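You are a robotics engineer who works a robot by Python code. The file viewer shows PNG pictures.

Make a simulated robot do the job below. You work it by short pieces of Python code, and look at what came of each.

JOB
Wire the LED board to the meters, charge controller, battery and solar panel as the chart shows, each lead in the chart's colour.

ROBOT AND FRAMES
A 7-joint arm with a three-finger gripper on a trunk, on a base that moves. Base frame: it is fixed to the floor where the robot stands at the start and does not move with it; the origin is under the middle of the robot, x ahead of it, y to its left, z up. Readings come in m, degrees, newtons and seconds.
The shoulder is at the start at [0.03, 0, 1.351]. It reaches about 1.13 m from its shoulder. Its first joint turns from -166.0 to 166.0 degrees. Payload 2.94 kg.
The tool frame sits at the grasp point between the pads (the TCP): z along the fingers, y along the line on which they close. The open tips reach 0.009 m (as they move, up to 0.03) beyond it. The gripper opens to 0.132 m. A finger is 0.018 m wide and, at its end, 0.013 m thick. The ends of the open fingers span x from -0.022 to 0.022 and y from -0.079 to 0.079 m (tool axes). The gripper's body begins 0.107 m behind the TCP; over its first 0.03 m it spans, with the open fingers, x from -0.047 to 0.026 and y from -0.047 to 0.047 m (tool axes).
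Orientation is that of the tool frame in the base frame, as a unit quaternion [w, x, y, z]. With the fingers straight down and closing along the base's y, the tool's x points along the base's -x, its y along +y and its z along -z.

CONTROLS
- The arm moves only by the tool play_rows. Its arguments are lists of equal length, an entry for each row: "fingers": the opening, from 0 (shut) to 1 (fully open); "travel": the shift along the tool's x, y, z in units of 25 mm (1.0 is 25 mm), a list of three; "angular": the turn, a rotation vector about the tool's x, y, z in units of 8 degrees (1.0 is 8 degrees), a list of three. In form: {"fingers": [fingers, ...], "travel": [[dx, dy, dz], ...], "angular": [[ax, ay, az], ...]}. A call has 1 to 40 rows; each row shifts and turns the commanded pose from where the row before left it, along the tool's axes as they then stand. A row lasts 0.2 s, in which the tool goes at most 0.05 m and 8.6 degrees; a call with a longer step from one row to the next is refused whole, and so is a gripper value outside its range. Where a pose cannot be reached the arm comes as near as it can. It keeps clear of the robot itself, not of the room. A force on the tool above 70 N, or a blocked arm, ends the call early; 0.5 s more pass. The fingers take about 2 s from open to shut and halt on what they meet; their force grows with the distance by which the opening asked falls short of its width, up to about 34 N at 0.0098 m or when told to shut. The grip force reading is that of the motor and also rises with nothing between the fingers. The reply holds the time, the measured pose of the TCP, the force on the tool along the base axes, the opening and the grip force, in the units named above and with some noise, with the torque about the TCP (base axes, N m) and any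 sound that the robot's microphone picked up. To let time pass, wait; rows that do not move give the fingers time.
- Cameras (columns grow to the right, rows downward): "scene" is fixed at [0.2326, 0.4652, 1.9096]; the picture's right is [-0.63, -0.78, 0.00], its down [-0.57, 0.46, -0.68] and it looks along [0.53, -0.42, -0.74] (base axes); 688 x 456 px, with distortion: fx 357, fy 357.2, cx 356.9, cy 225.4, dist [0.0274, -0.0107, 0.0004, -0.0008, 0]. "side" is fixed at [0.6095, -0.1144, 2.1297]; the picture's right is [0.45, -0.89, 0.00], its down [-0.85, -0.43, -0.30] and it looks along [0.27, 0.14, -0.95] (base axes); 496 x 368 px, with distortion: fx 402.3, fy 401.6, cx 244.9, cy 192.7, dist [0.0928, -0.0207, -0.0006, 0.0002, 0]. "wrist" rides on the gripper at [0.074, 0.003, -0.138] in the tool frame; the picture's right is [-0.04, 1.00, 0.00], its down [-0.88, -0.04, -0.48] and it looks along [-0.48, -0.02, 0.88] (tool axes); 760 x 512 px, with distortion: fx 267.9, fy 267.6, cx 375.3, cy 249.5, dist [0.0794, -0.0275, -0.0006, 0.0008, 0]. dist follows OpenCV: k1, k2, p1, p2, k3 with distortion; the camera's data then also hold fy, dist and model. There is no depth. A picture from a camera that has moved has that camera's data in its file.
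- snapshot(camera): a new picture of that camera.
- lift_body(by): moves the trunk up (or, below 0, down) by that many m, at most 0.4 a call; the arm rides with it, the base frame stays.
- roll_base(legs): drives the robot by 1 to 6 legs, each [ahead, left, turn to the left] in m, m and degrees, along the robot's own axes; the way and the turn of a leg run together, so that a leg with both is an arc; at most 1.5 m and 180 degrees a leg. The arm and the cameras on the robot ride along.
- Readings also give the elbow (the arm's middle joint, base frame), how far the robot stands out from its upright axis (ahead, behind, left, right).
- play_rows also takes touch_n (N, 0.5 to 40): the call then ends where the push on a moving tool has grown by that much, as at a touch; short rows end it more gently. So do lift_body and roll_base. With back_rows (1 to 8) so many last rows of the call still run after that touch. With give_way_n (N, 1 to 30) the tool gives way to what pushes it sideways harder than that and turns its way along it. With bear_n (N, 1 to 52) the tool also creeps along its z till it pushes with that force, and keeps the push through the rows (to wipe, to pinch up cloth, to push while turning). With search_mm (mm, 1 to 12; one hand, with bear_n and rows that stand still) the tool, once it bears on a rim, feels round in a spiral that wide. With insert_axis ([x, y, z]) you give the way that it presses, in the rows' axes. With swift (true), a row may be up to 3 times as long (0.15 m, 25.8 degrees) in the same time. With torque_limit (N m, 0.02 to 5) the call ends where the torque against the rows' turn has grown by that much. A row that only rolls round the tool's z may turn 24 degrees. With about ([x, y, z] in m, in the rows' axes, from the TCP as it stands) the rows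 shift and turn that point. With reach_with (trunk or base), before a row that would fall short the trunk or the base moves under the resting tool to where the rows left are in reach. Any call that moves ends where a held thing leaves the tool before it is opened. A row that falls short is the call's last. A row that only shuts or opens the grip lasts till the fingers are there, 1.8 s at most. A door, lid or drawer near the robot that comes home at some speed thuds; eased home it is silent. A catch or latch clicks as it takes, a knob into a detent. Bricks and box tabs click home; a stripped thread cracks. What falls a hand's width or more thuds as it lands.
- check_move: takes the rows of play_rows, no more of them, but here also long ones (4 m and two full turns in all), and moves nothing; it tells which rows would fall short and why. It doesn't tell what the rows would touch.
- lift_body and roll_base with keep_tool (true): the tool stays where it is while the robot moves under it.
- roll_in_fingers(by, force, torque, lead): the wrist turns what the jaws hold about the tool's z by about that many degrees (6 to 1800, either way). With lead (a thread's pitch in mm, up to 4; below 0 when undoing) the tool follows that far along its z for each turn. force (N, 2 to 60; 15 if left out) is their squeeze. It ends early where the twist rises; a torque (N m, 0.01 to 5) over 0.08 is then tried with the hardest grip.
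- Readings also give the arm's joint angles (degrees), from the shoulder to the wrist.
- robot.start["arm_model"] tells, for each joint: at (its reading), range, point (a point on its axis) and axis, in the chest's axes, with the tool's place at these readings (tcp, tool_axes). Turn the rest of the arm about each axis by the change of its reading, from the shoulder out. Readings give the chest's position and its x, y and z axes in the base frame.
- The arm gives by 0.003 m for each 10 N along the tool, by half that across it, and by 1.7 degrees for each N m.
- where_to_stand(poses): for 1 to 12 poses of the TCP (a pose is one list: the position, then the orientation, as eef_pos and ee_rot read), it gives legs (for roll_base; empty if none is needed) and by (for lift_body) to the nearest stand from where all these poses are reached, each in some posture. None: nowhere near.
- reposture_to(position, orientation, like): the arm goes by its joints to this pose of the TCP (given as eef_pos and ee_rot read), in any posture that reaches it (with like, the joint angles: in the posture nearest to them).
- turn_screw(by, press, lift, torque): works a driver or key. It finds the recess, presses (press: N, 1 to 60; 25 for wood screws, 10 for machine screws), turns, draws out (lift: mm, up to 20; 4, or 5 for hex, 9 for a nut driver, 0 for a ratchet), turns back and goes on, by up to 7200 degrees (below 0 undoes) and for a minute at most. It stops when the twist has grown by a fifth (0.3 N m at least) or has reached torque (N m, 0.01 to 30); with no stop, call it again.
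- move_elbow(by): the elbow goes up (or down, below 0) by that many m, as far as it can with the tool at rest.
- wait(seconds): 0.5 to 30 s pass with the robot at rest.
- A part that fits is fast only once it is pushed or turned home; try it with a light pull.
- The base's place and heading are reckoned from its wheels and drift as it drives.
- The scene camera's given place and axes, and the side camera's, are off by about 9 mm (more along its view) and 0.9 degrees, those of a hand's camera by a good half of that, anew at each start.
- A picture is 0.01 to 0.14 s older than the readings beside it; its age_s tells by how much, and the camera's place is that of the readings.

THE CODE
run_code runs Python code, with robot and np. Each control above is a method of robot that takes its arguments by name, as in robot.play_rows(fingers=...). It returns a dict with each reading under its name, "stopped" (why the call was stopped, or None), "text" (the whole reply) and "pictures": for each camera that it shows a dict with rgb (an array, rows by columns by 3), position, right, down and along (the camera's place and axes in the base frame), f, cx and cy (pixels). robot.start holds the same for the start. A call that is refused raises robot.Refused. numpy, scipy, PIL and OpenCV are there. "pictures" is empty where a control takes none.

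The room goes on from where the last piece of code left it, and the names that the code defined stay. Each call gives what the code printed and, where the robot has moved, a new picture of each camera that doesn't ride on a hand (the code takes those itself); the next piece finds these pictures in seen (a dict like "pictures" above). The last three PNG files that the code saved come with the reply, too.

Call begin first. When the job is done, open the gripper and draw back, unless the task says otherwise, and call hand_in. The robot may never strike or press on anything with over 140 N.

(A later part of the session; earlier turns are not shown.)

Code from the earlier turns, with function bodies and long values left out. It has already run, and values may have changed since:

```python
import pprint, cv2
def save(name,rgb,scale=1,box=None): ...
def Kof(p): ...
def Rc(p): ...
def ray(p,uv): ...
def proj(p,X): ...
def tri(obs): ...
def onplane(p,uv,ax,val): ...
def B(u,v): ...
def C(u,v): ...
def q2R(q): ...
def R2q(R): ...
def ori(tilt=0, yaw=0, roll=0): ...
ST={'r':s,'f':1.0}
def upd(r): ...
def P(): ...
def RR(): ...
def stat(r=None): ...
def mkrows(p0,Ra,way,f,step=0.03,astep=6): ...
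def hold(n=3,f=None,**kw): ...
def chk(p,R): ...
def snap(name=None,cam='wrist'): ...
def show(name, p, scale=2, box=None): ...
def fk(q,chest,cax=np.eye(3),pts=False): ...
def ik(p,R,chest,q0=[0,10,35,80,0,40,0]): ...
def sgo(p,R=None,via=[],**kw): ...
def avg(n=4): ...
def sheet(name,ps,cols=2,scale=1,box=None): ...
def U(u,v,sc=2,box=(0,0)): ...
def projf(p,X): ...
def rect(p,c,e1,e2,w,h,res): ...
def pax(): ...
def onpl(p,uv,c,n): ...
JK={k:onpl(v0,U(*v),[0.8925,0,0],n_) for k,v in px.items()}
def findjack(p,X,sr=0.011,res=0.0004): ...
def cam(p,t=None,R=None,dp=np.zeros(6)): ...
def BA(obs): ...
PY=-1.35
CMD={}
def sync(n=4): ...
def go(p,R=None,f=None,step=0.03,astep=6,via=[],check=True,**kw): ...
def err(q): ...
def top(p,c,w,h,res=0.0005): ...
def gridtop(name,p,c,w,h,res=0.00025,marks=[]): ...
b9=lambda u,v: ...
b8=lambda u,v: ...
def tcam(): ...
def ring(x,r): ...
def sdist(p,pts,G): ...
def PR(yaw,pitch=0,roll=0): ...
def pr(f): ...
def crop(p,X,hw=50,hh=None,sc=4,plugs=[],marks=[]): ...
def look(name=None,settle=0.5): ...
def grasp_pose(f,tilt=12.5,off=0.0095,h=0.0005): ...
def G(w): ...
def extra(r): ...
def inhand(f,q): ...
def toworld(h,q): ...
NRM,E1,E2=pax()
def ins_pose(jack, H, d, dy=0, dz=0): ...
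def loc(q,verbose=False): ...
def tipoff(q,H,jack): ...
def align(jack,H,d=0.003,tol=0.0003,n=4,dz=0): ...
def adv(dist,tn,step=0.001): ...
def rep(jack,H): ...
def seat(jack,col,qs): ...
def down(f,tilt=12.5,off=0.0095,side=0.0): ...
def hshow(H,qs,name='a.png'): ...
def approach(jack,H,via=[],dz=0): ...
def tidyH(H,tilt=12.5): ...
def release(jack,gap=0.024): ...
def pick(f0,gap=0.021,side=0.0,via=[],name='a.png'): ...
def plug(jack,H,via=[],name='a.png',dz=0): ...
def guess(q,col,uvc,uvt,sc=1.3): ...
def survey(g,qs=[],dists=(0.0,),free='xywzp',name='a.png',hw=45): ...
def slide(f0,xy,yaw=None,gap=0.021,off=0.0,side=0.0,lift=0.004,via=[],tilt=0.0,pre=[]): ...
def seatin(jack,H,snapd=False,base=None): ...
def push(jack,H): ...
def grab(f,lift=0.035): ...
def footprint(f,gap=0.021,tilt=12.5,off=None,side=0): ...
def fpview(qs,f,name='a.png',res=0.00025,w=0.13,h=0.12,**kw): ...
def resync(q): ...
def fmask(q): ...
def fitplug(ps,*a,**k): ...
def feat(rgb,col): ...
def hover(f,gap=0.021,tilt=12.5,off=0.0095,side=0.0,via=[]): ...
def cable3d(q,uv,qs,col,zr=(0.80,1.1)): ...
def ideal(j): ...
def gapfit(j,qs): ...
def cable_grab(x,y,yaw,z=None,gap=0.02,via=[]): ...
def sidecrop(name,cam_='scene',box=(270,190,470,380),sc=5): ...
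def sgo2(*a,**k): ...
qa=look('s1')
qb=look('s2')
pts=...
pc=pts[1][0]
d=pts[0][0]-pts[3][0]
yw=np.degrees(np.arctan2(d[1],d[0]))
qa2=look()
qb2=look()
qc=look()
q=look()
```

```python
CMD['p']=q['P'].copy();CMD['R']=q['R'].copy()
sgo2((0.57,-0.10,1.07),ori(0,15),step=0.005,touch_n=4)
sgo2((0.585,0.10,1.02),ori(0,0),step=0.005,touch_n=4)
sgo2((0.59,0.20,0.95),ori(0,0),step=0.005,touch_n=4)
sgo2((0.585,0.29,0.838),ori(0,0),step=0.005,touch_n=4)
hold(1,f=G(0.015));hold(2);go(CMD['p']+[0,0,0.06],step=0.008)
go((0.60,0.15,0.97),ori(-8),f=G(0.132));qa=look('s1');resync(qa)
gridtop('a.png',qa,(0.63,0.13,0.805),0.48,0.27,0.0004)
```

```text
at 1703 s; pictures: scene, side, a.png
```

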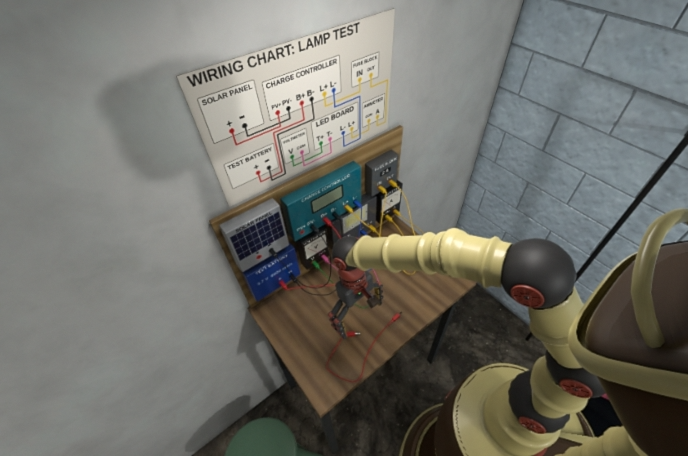

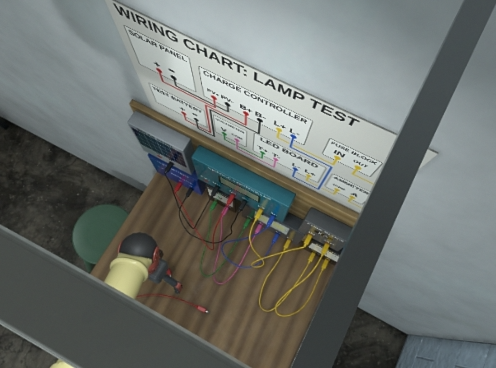

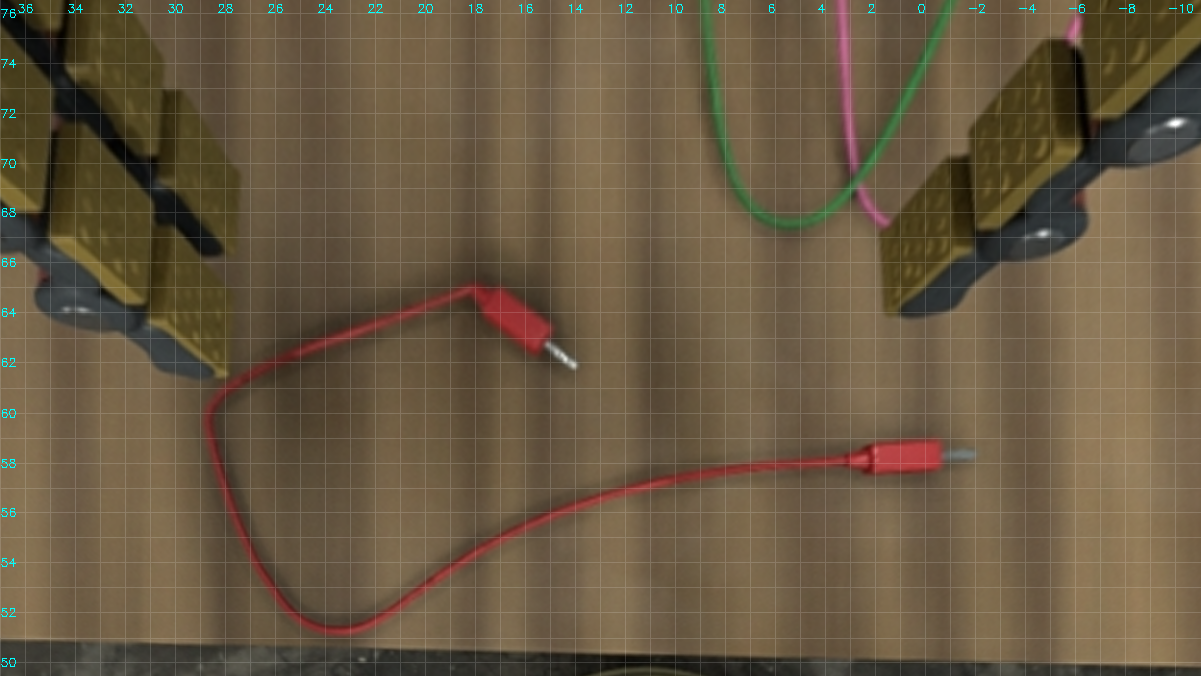

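```python
f0=fitplug([qa],'red',0.582,0.007,-88);pr(f0)
H=pick(f0,gap=0.022,name='c.png',via=[((0.59,0.06,0.97),ori(0,-60))])
if H:
    ok=plug('PV+',H,via=[((0.60,0.08,1.0),ori(12.5,-55)),((0.68,0.13,1.15),ori(12.5,PY)),((0.78,0.14,1.135),None)]);print(ok)
    if ok:
        go((0.78,0.20,1.19),ori(8));go((0.60,0.29,1.02),ori(-5,0),f=G(0.11),via=[((0.62,0.31,1.19),None)]);qa=look('s1');resync(qa);show('b.png',qa,1.5)
```

```text
red [0.5821 0.0102 0.806 ] yaw -86.8 pitch 0.0 roll 0.0 rms 0.07 grow 0.16
red [0.5831 0.0104 0.806 ] yaw -87.2 pitch 0.0 roll 0.0 rms 0.07 grow -0.04
touch dz mm -1.2 F [-0.9, -0.5, 1.8]
in hand [-11.8   0.5  31.6] shift 1.0 corr 0.93 gap 0.0122 gf 33.8
tidy [-11.7   0.5  31.5]
off [ 4.2 -0.4  0.7]
off [ 3.8  1.  -0.8]
off [4.8 0.4 1. ]
tip [-2.6 -0.6  0.1] F [-0.5, 1.6, -1.7] T [0.05, 0.12, 0.07] gap 0.0122
NOT IN
False
at 1749 s; pictures: scene, side, c.png, a.png
```

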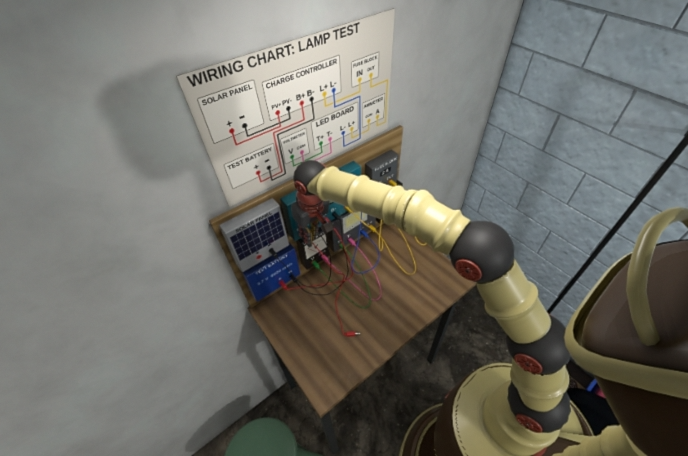

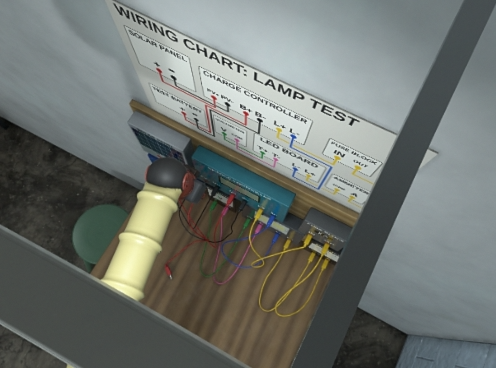

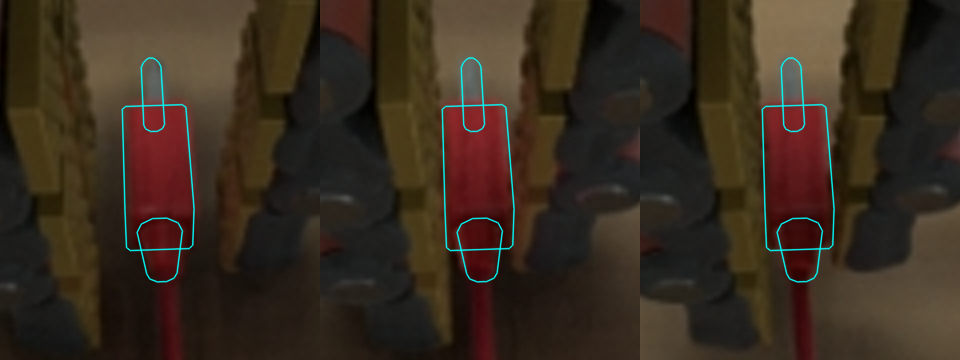

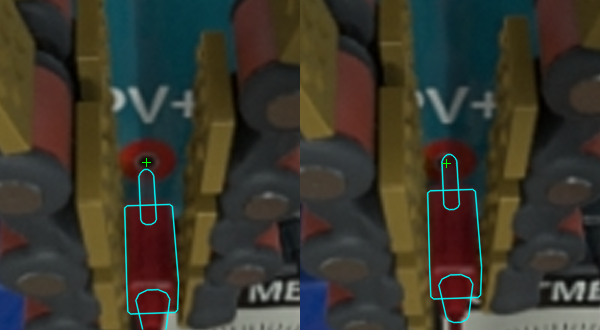

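```python
jack='PV+'
r=adv(0.004,5);q=rep(jack,H);o=tipoff(q,H,jack)
ok=False
if o[0]<-0.004:
    r=adv(o[0]+0.017,18);ok,q2=seatin(jack,H,'snap' in r['text'])
    if ok:
        release(jack)
        go((0.78,0.20,1.19),ori(8));go((0.60,0.29,1.02),ori(-5,0),f=G(0.11),via=[((0.62,0.31,1.19),None)]);qa=look('s1');resync(qa);show('b.png',qa,1.5)
```

```text
tip [-5.9  0.1  0.1] F [-3.4, 1.5, -3.9] T [0.05, 0.23, 0.06] gap 0.0122
[(8.0, 1), (11.2, 1), (17.6, 1)]
tip [-16.7  -0.1  -0.1] F [-16.5, 1.5, -0.1] T [0.04, 0.4, 0.09] gap 0.0122
F before opening [-1.8, 1.5, -2.6]
[] gap 0.0235
at 1769 s; pictures: scene, side, b.png
```

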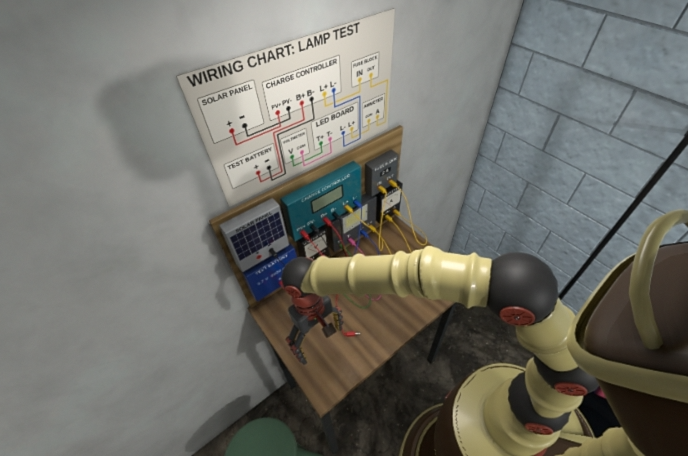

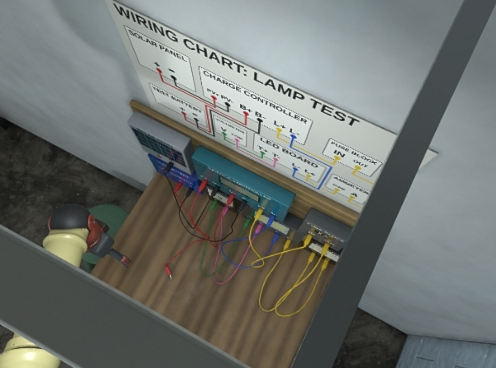

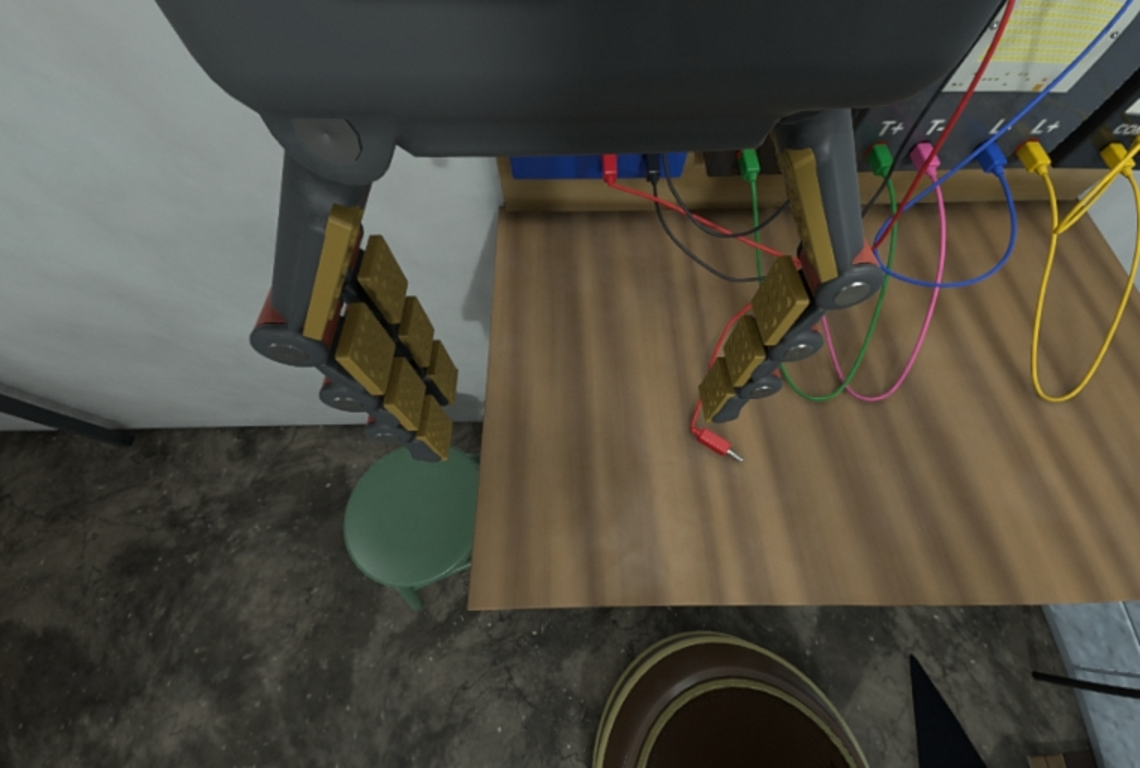

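```python
g=guess(qa,'red',(713,441),(742,460),1.5);f0=fitplug([qa],'red',*g['c'][:2],g['yaw']);pr(f0)
fh=dict(f0,yaw=f0['yaw']+180);gp,gR=grasp_pose(fh,0,0)
go(gp+[-0.02,0,0.08],gR,f=G(0.021),via=[((0.58,0.22,0.97),ori(0,30))]);go(gp+[0,0,0.026],step=0.008,touch_n=4);q=look('h');resync(q)
f=fitplug([q],'red',*f0['c'][:2],f0['yaw']);pr(f);fh=dict(f,yaw=f['yaw']+180)
dz,q2=down(fh,tilt=0,off=0)
save('c.png',crop(q2,f['c'],60,55,3,plugs=[f]))
assert dz<0.004
go(CMD['p']+[0,0,0.001]);hold(1,f=G(0.007));hold(2);print('gap',ST['r']['finger_gap']);z0=CMD['p'][2]
go(CMD['p']+[0,0,0.005])
sgo2((0.62,0.22,z0+0.005),ori(0,-80),via=[((0.615,0.18,z0+0.005),ori(0,-10))],step=0.005,astep=4,touch_n=5)
go((0.62,0.22,z0+0.0005),step=0.003,touch_n=4);hold(1,f=G(0.021));hold(2);go(CMD['p']+[0,0,0.04],step=0.008)
q=look('sl');f1=fitplug([q],'red',0.62,0.22,100);pr(f1);fpview([q],f1,'a.png')
```

```text
red [0.6361 0.1628 0.806 ] yaw -128.5 pitch 0.0 roll 0.0 rms 0.15 grow 0.16
red [0.6363 0.1632 0.806 ] yaw -128.9 pitch 0.0 roll 0.0 rms 0.17 grow 0.03
touch dz mm -1.9 F [-0.1, 0.5, -0.2]
gap 0.012
STOPPED: stopped in row 2: the force on the tool changed by as much as was asked; the commanded pose now lies on the row's line, as far along as the tool got
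["joints allow a turn about the tool's z of: [60.0, -270.0]", "stopped in row 2: the force on the tool changed by as much as was asked; the commanded pose now lies on the row's line, as far along as the tool got"]
red [0.6202 0.2157 0.806 ] yaw 145.5 pitch 0.0 roll 0.0 rms 0.11 grow -0.17
at 1796 s; pictures: scene, side, c.png, a.png
```

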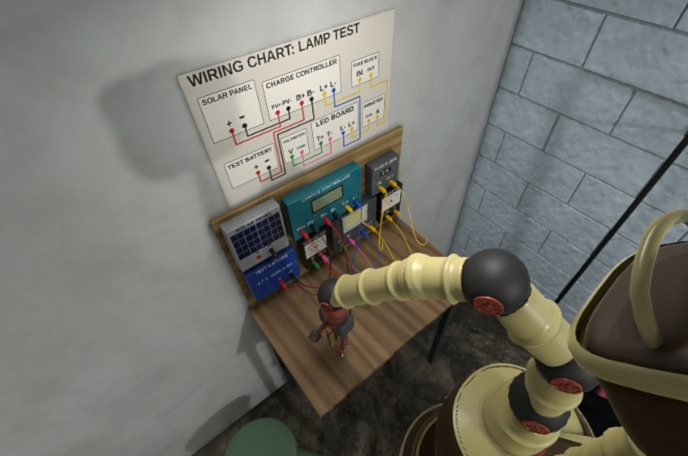

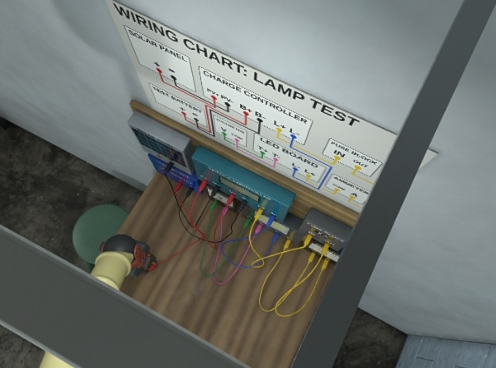

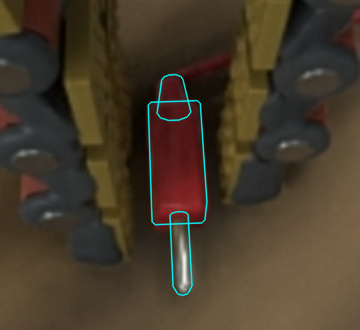

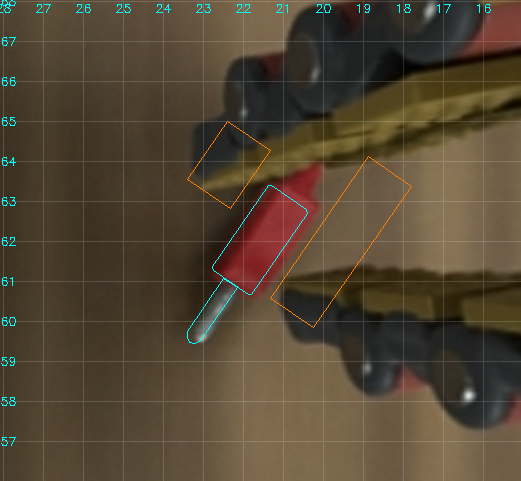

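```python
go((0.60,0.22,0.93),ori(0,-80),step=0.01)
go((0.62,0.215,0.92),ori(8,145),via=[((0.59,0.23,0.93),ori(0,0)),((0.59,0.23,0.93),ori(0,80))]);qb=look('s2');resync(qb);stat()
f0=fitplug([qb],'red',*f1['c'][:2],f1['yaw']);pr(f0)
save('a.png',crop(qb,f0['c'],70,60,3,plugs=[f0]))
H=pick(f0,gap=0.022,name='c.png')
```

```text
t 1806.4 p [0.618, 0.216, 0.9204] yaw/roll/tilt [145.1  -0.4   8. ] F [-0.4, -0.3, -0.5] T [0.02, 0.0, -0.02] gap 0.0207 gf 0.0 q [-21.2, 5.3, 29.6, 93.8, 8.4, 55.6, -129.1]
red [0.6188 0.2144 0.806 ] yaw 146.1 pitch 0.0 roll 0.0 rms 0.08 grow -0.06
red [0.6196 0.2138 0.806 ] yaw 146.3 pitch 0.0 roll 0.0 rms 0.12 grow -0.21
touch dz mm -2.1 F [0.3, -0.2, -0.3]
in hand [-11.5   0.5  30.7] shift -0.4 corr 0.94 gap 0.0121 gf 33.8
tidy [-11.6   0.5  30.8]
at 1821 s; pictures: scene, side, a.png, c.png
```

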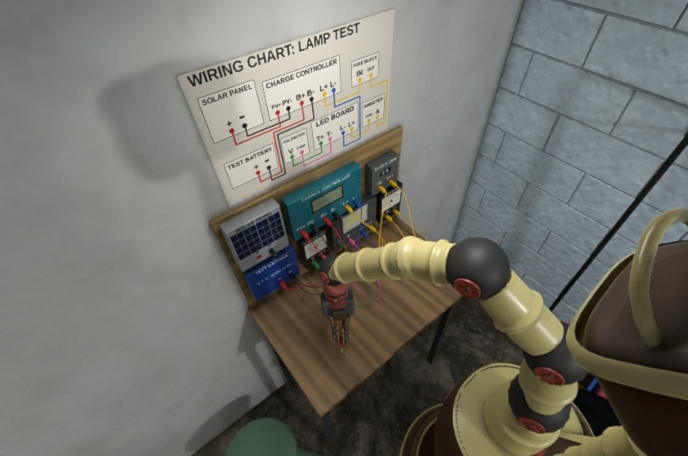

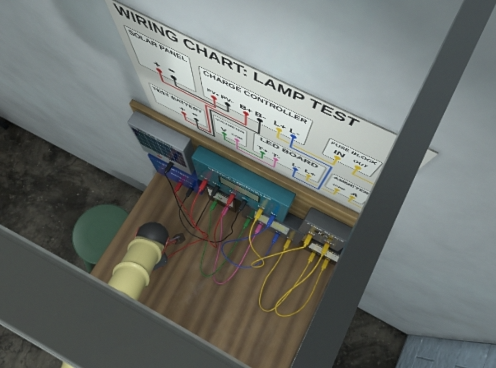

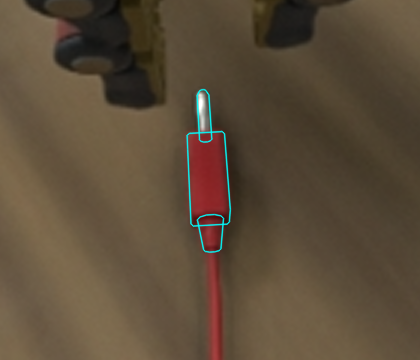

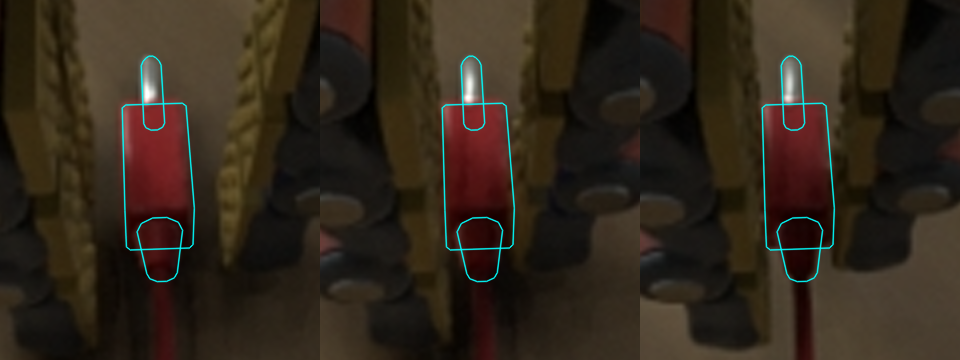

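```python
def push(jack,H):
    r=adv(0.009,5);q=rep(jack,H);o=tipoff(q,H,jack)
    if o[0]>-0.0035 and not r.get('stopped'): r=adv(0.003,5);q=rep(jack,H);o=tipoff(q,H,jack)
    if o[0]>-0.003: print('NOT IN');return False,q
    r=adv(o[0]+0.0155+0.0015,18);snapd='snap' in r['text']
    return seatin(jack,H,snapd)
ok=plug('S+',H,via=[((0.61,0.25,0.98),ori(12.5,120)),((0.65,0.30,1.12),ori(12.5,60)),((0.74,0.30,1.14),ori(12.5,PY))]);print(ok)
```

```text
no jacks seen
off [4.3 0.5 2.3]
no jacks seen
off [ 4.3 -0.8 -0.9]
no jacks seen
off [4.1 0.  0.5]
no jacks seen
tip [-5.1  0.1  0.6] F [-0.5, 1.1, 2.8] T [0.05, -0.09, 0.06] gap 0.0121
[(7.5, 1), (8.4, 1), (10.3, 1), (14.8, 1)]
no jacks seen
tip [-18.   -0.6  -0.2] F [-15.6, 1.7, 1.3] T [0.0, 0.3, 0.05] gap 0.0121
F before opening [-1.8, 1.6, -2.0]
[] gap 0.0237
True
at 1864 s; pictures: scene, side, a.png
```

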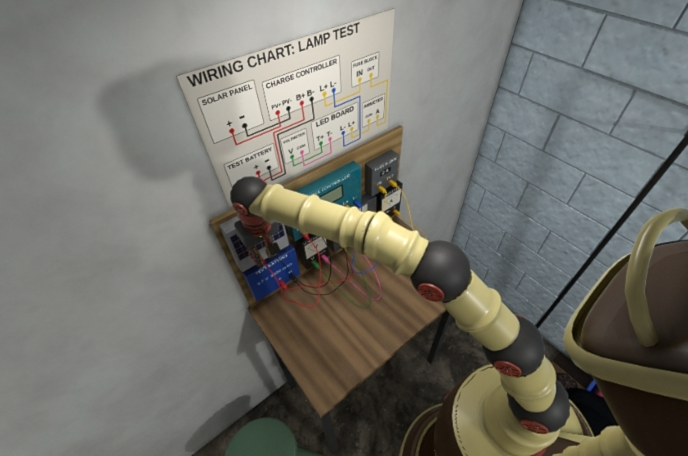

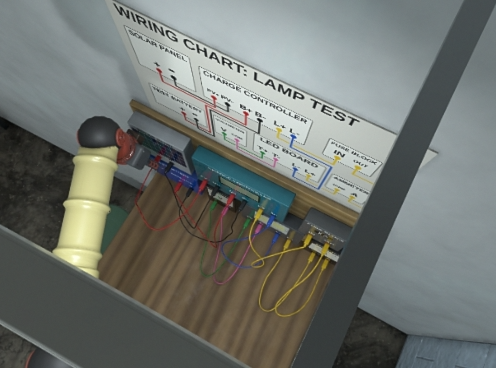

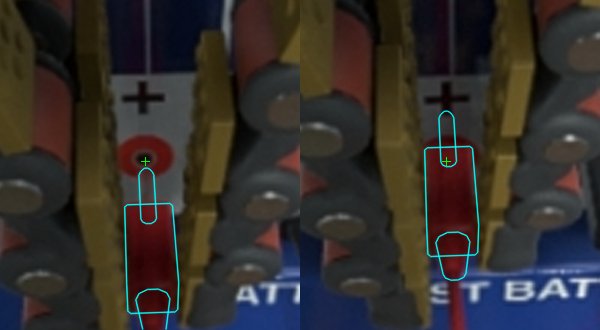

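```python
go((0.78,0.28,1.20),ori(5),f=G(0.132))
VS=[]
for y in (0.26,0.12,0.0,-0.10,-0.22):
    go((0.79,y,1.18),ori(0));VS.append(look())
def seatview(j,q):
    c=JK[j]-NRM*0.016+[0,0,0.006];res=0.00025
    im=rect(q,c,E1,-NRM,0.034,0.056,res).copy()
    for d in (0.0,0.026):
        v=int(round((0.028-0.016+d)/res));cv2.line(im,(0,v),(22,v),(0,255,255),1);cv2.line(im,(114,v),(136,v),(0,255,255),1)
    cv2.putText(im,j,(2,14),0,0.5,(255,255,255),1);return im
up=['S+','S-','PV+','PV-','B+','B-','CL+','CL-','IN','OUT'];low=['Bat+','Bat-','V','VCOM','T+','T-','L-','L+','ACOM','A']
def best(j,off=0): return min(VS,key=lambda q:abs(abs(q['position'][1]-JK[j][1])-off))
save('a.png',np.vstack([np.hstack([seatview(j,best(j)) for j in up]),np.hstack([seatview(j,best(j,0.03)) for j in low])]))
go((0.60,0.0,1.10),ori(22),via=[((0.62,-0.15,1.20),ori(10))]);qf=look();show('b.png',qf,2,(100,60,660,420))
```

```text
at 1881 s; pictures: scene, side, a.png, b.png
```

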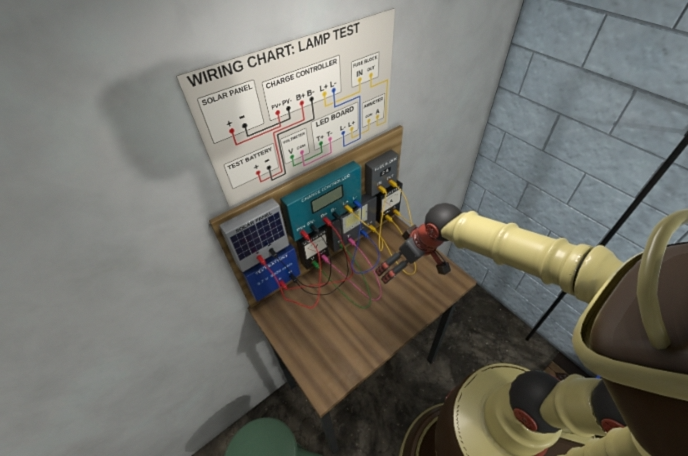

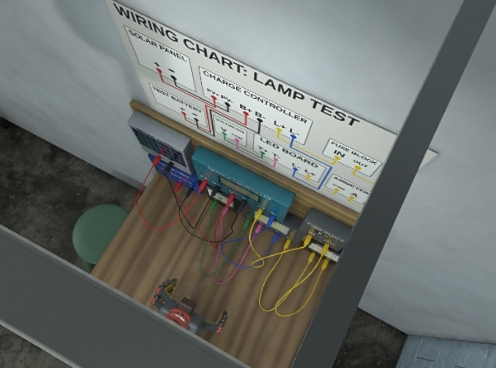

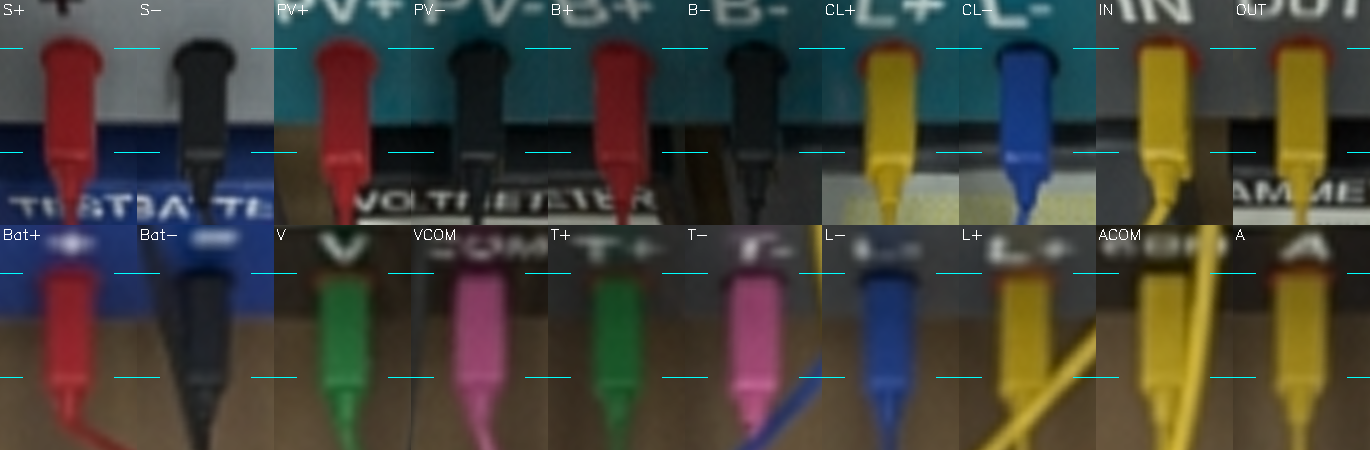

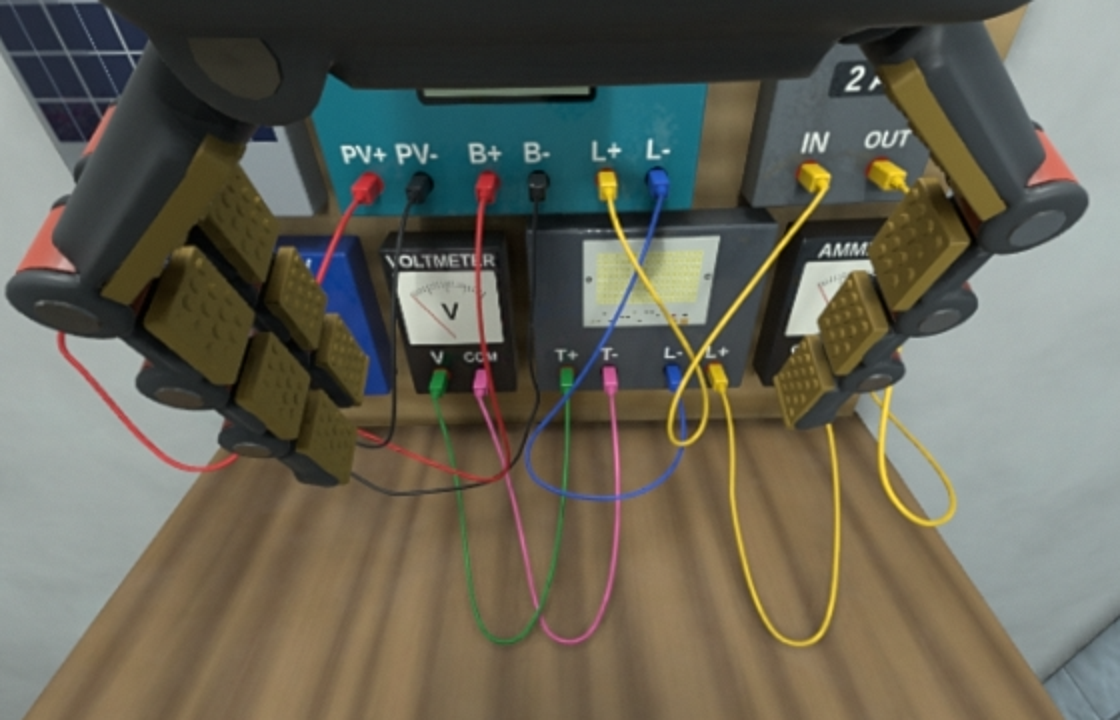

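```python
go((0.52,0.12,1.20),ori(25),f=1.0);q1=look()
go((0.47,-0.25,1.28),ori(10));upd(robot.wait(seconds=5));stat()
show('a.png',q1,3,(240,110,560,380));sidecrop('b.png',box=(170,20,480,340),sc=4)
```

```text
t 1892.7 p [0.4704, -0.2525, 1.2786] yaw/roll/tilt [ 0.1  0.3 10.2] F [0.2, 0.6, 0.4] T [0.01, -0.02, 0.01] gap 0.1315 gf 0.1 q [42.8, -15.7, 11.0, 90.8, 7.2, 86.5, -43.1]
at 1893 s; pictures: scene, side, a.png, b.png
```

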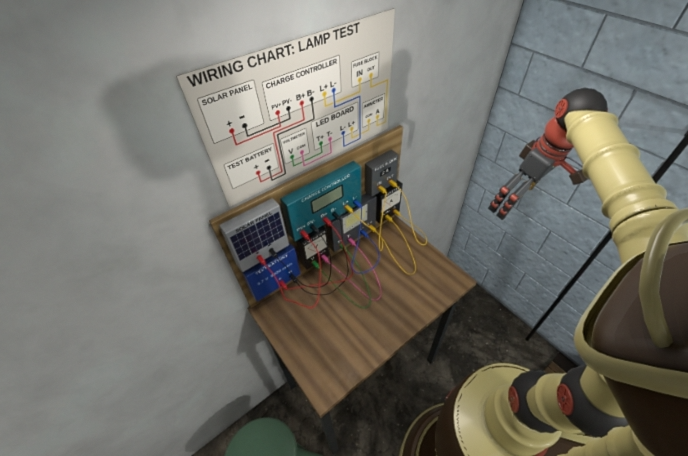

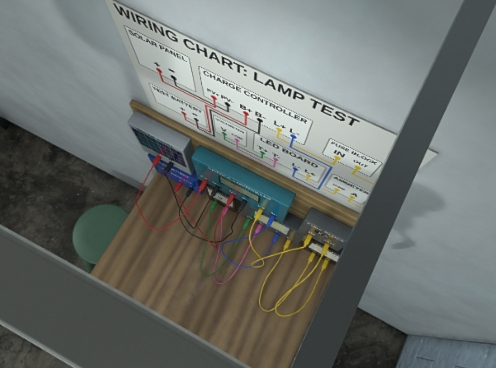

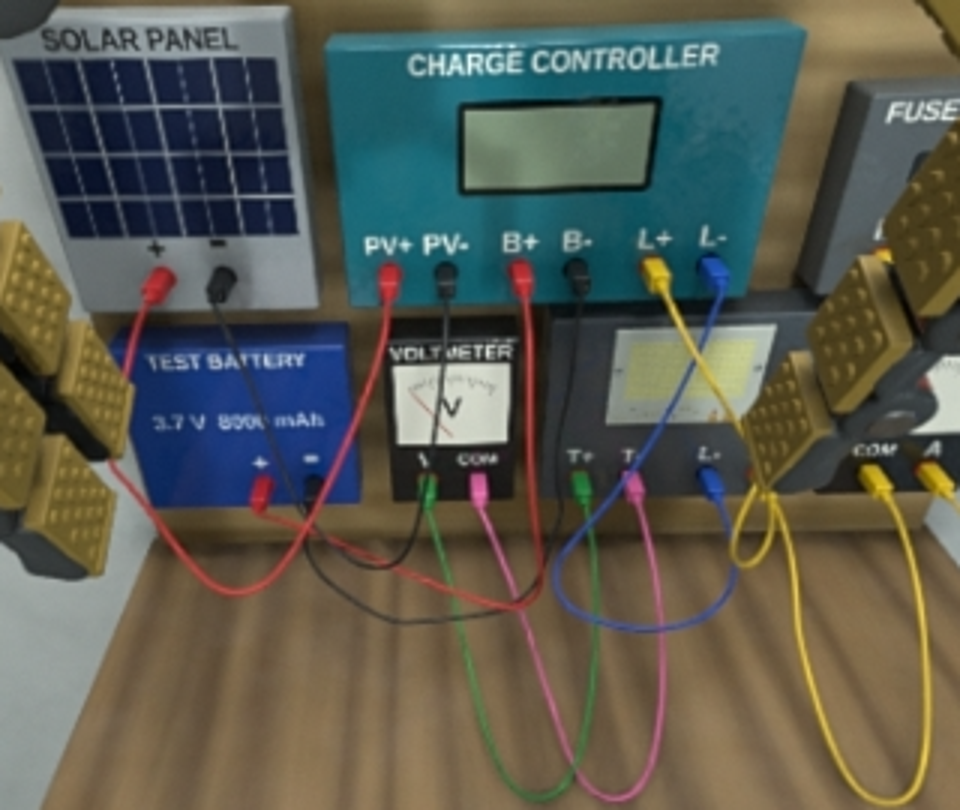

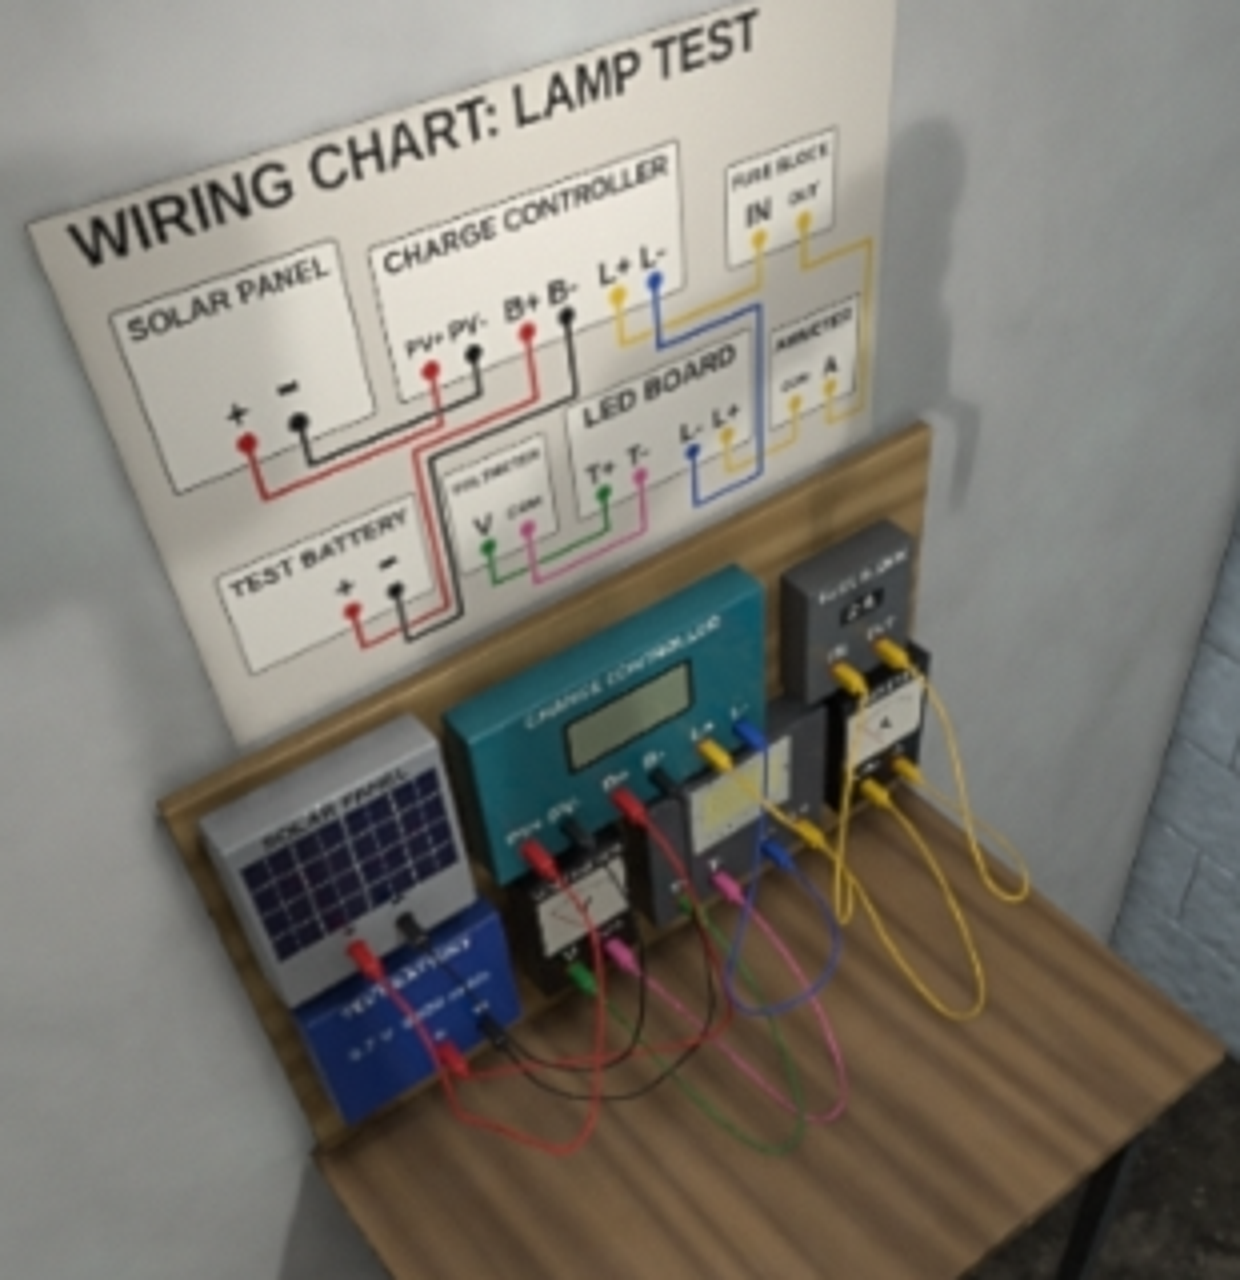

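Request:
hand_in()

```text
Handed in.
```

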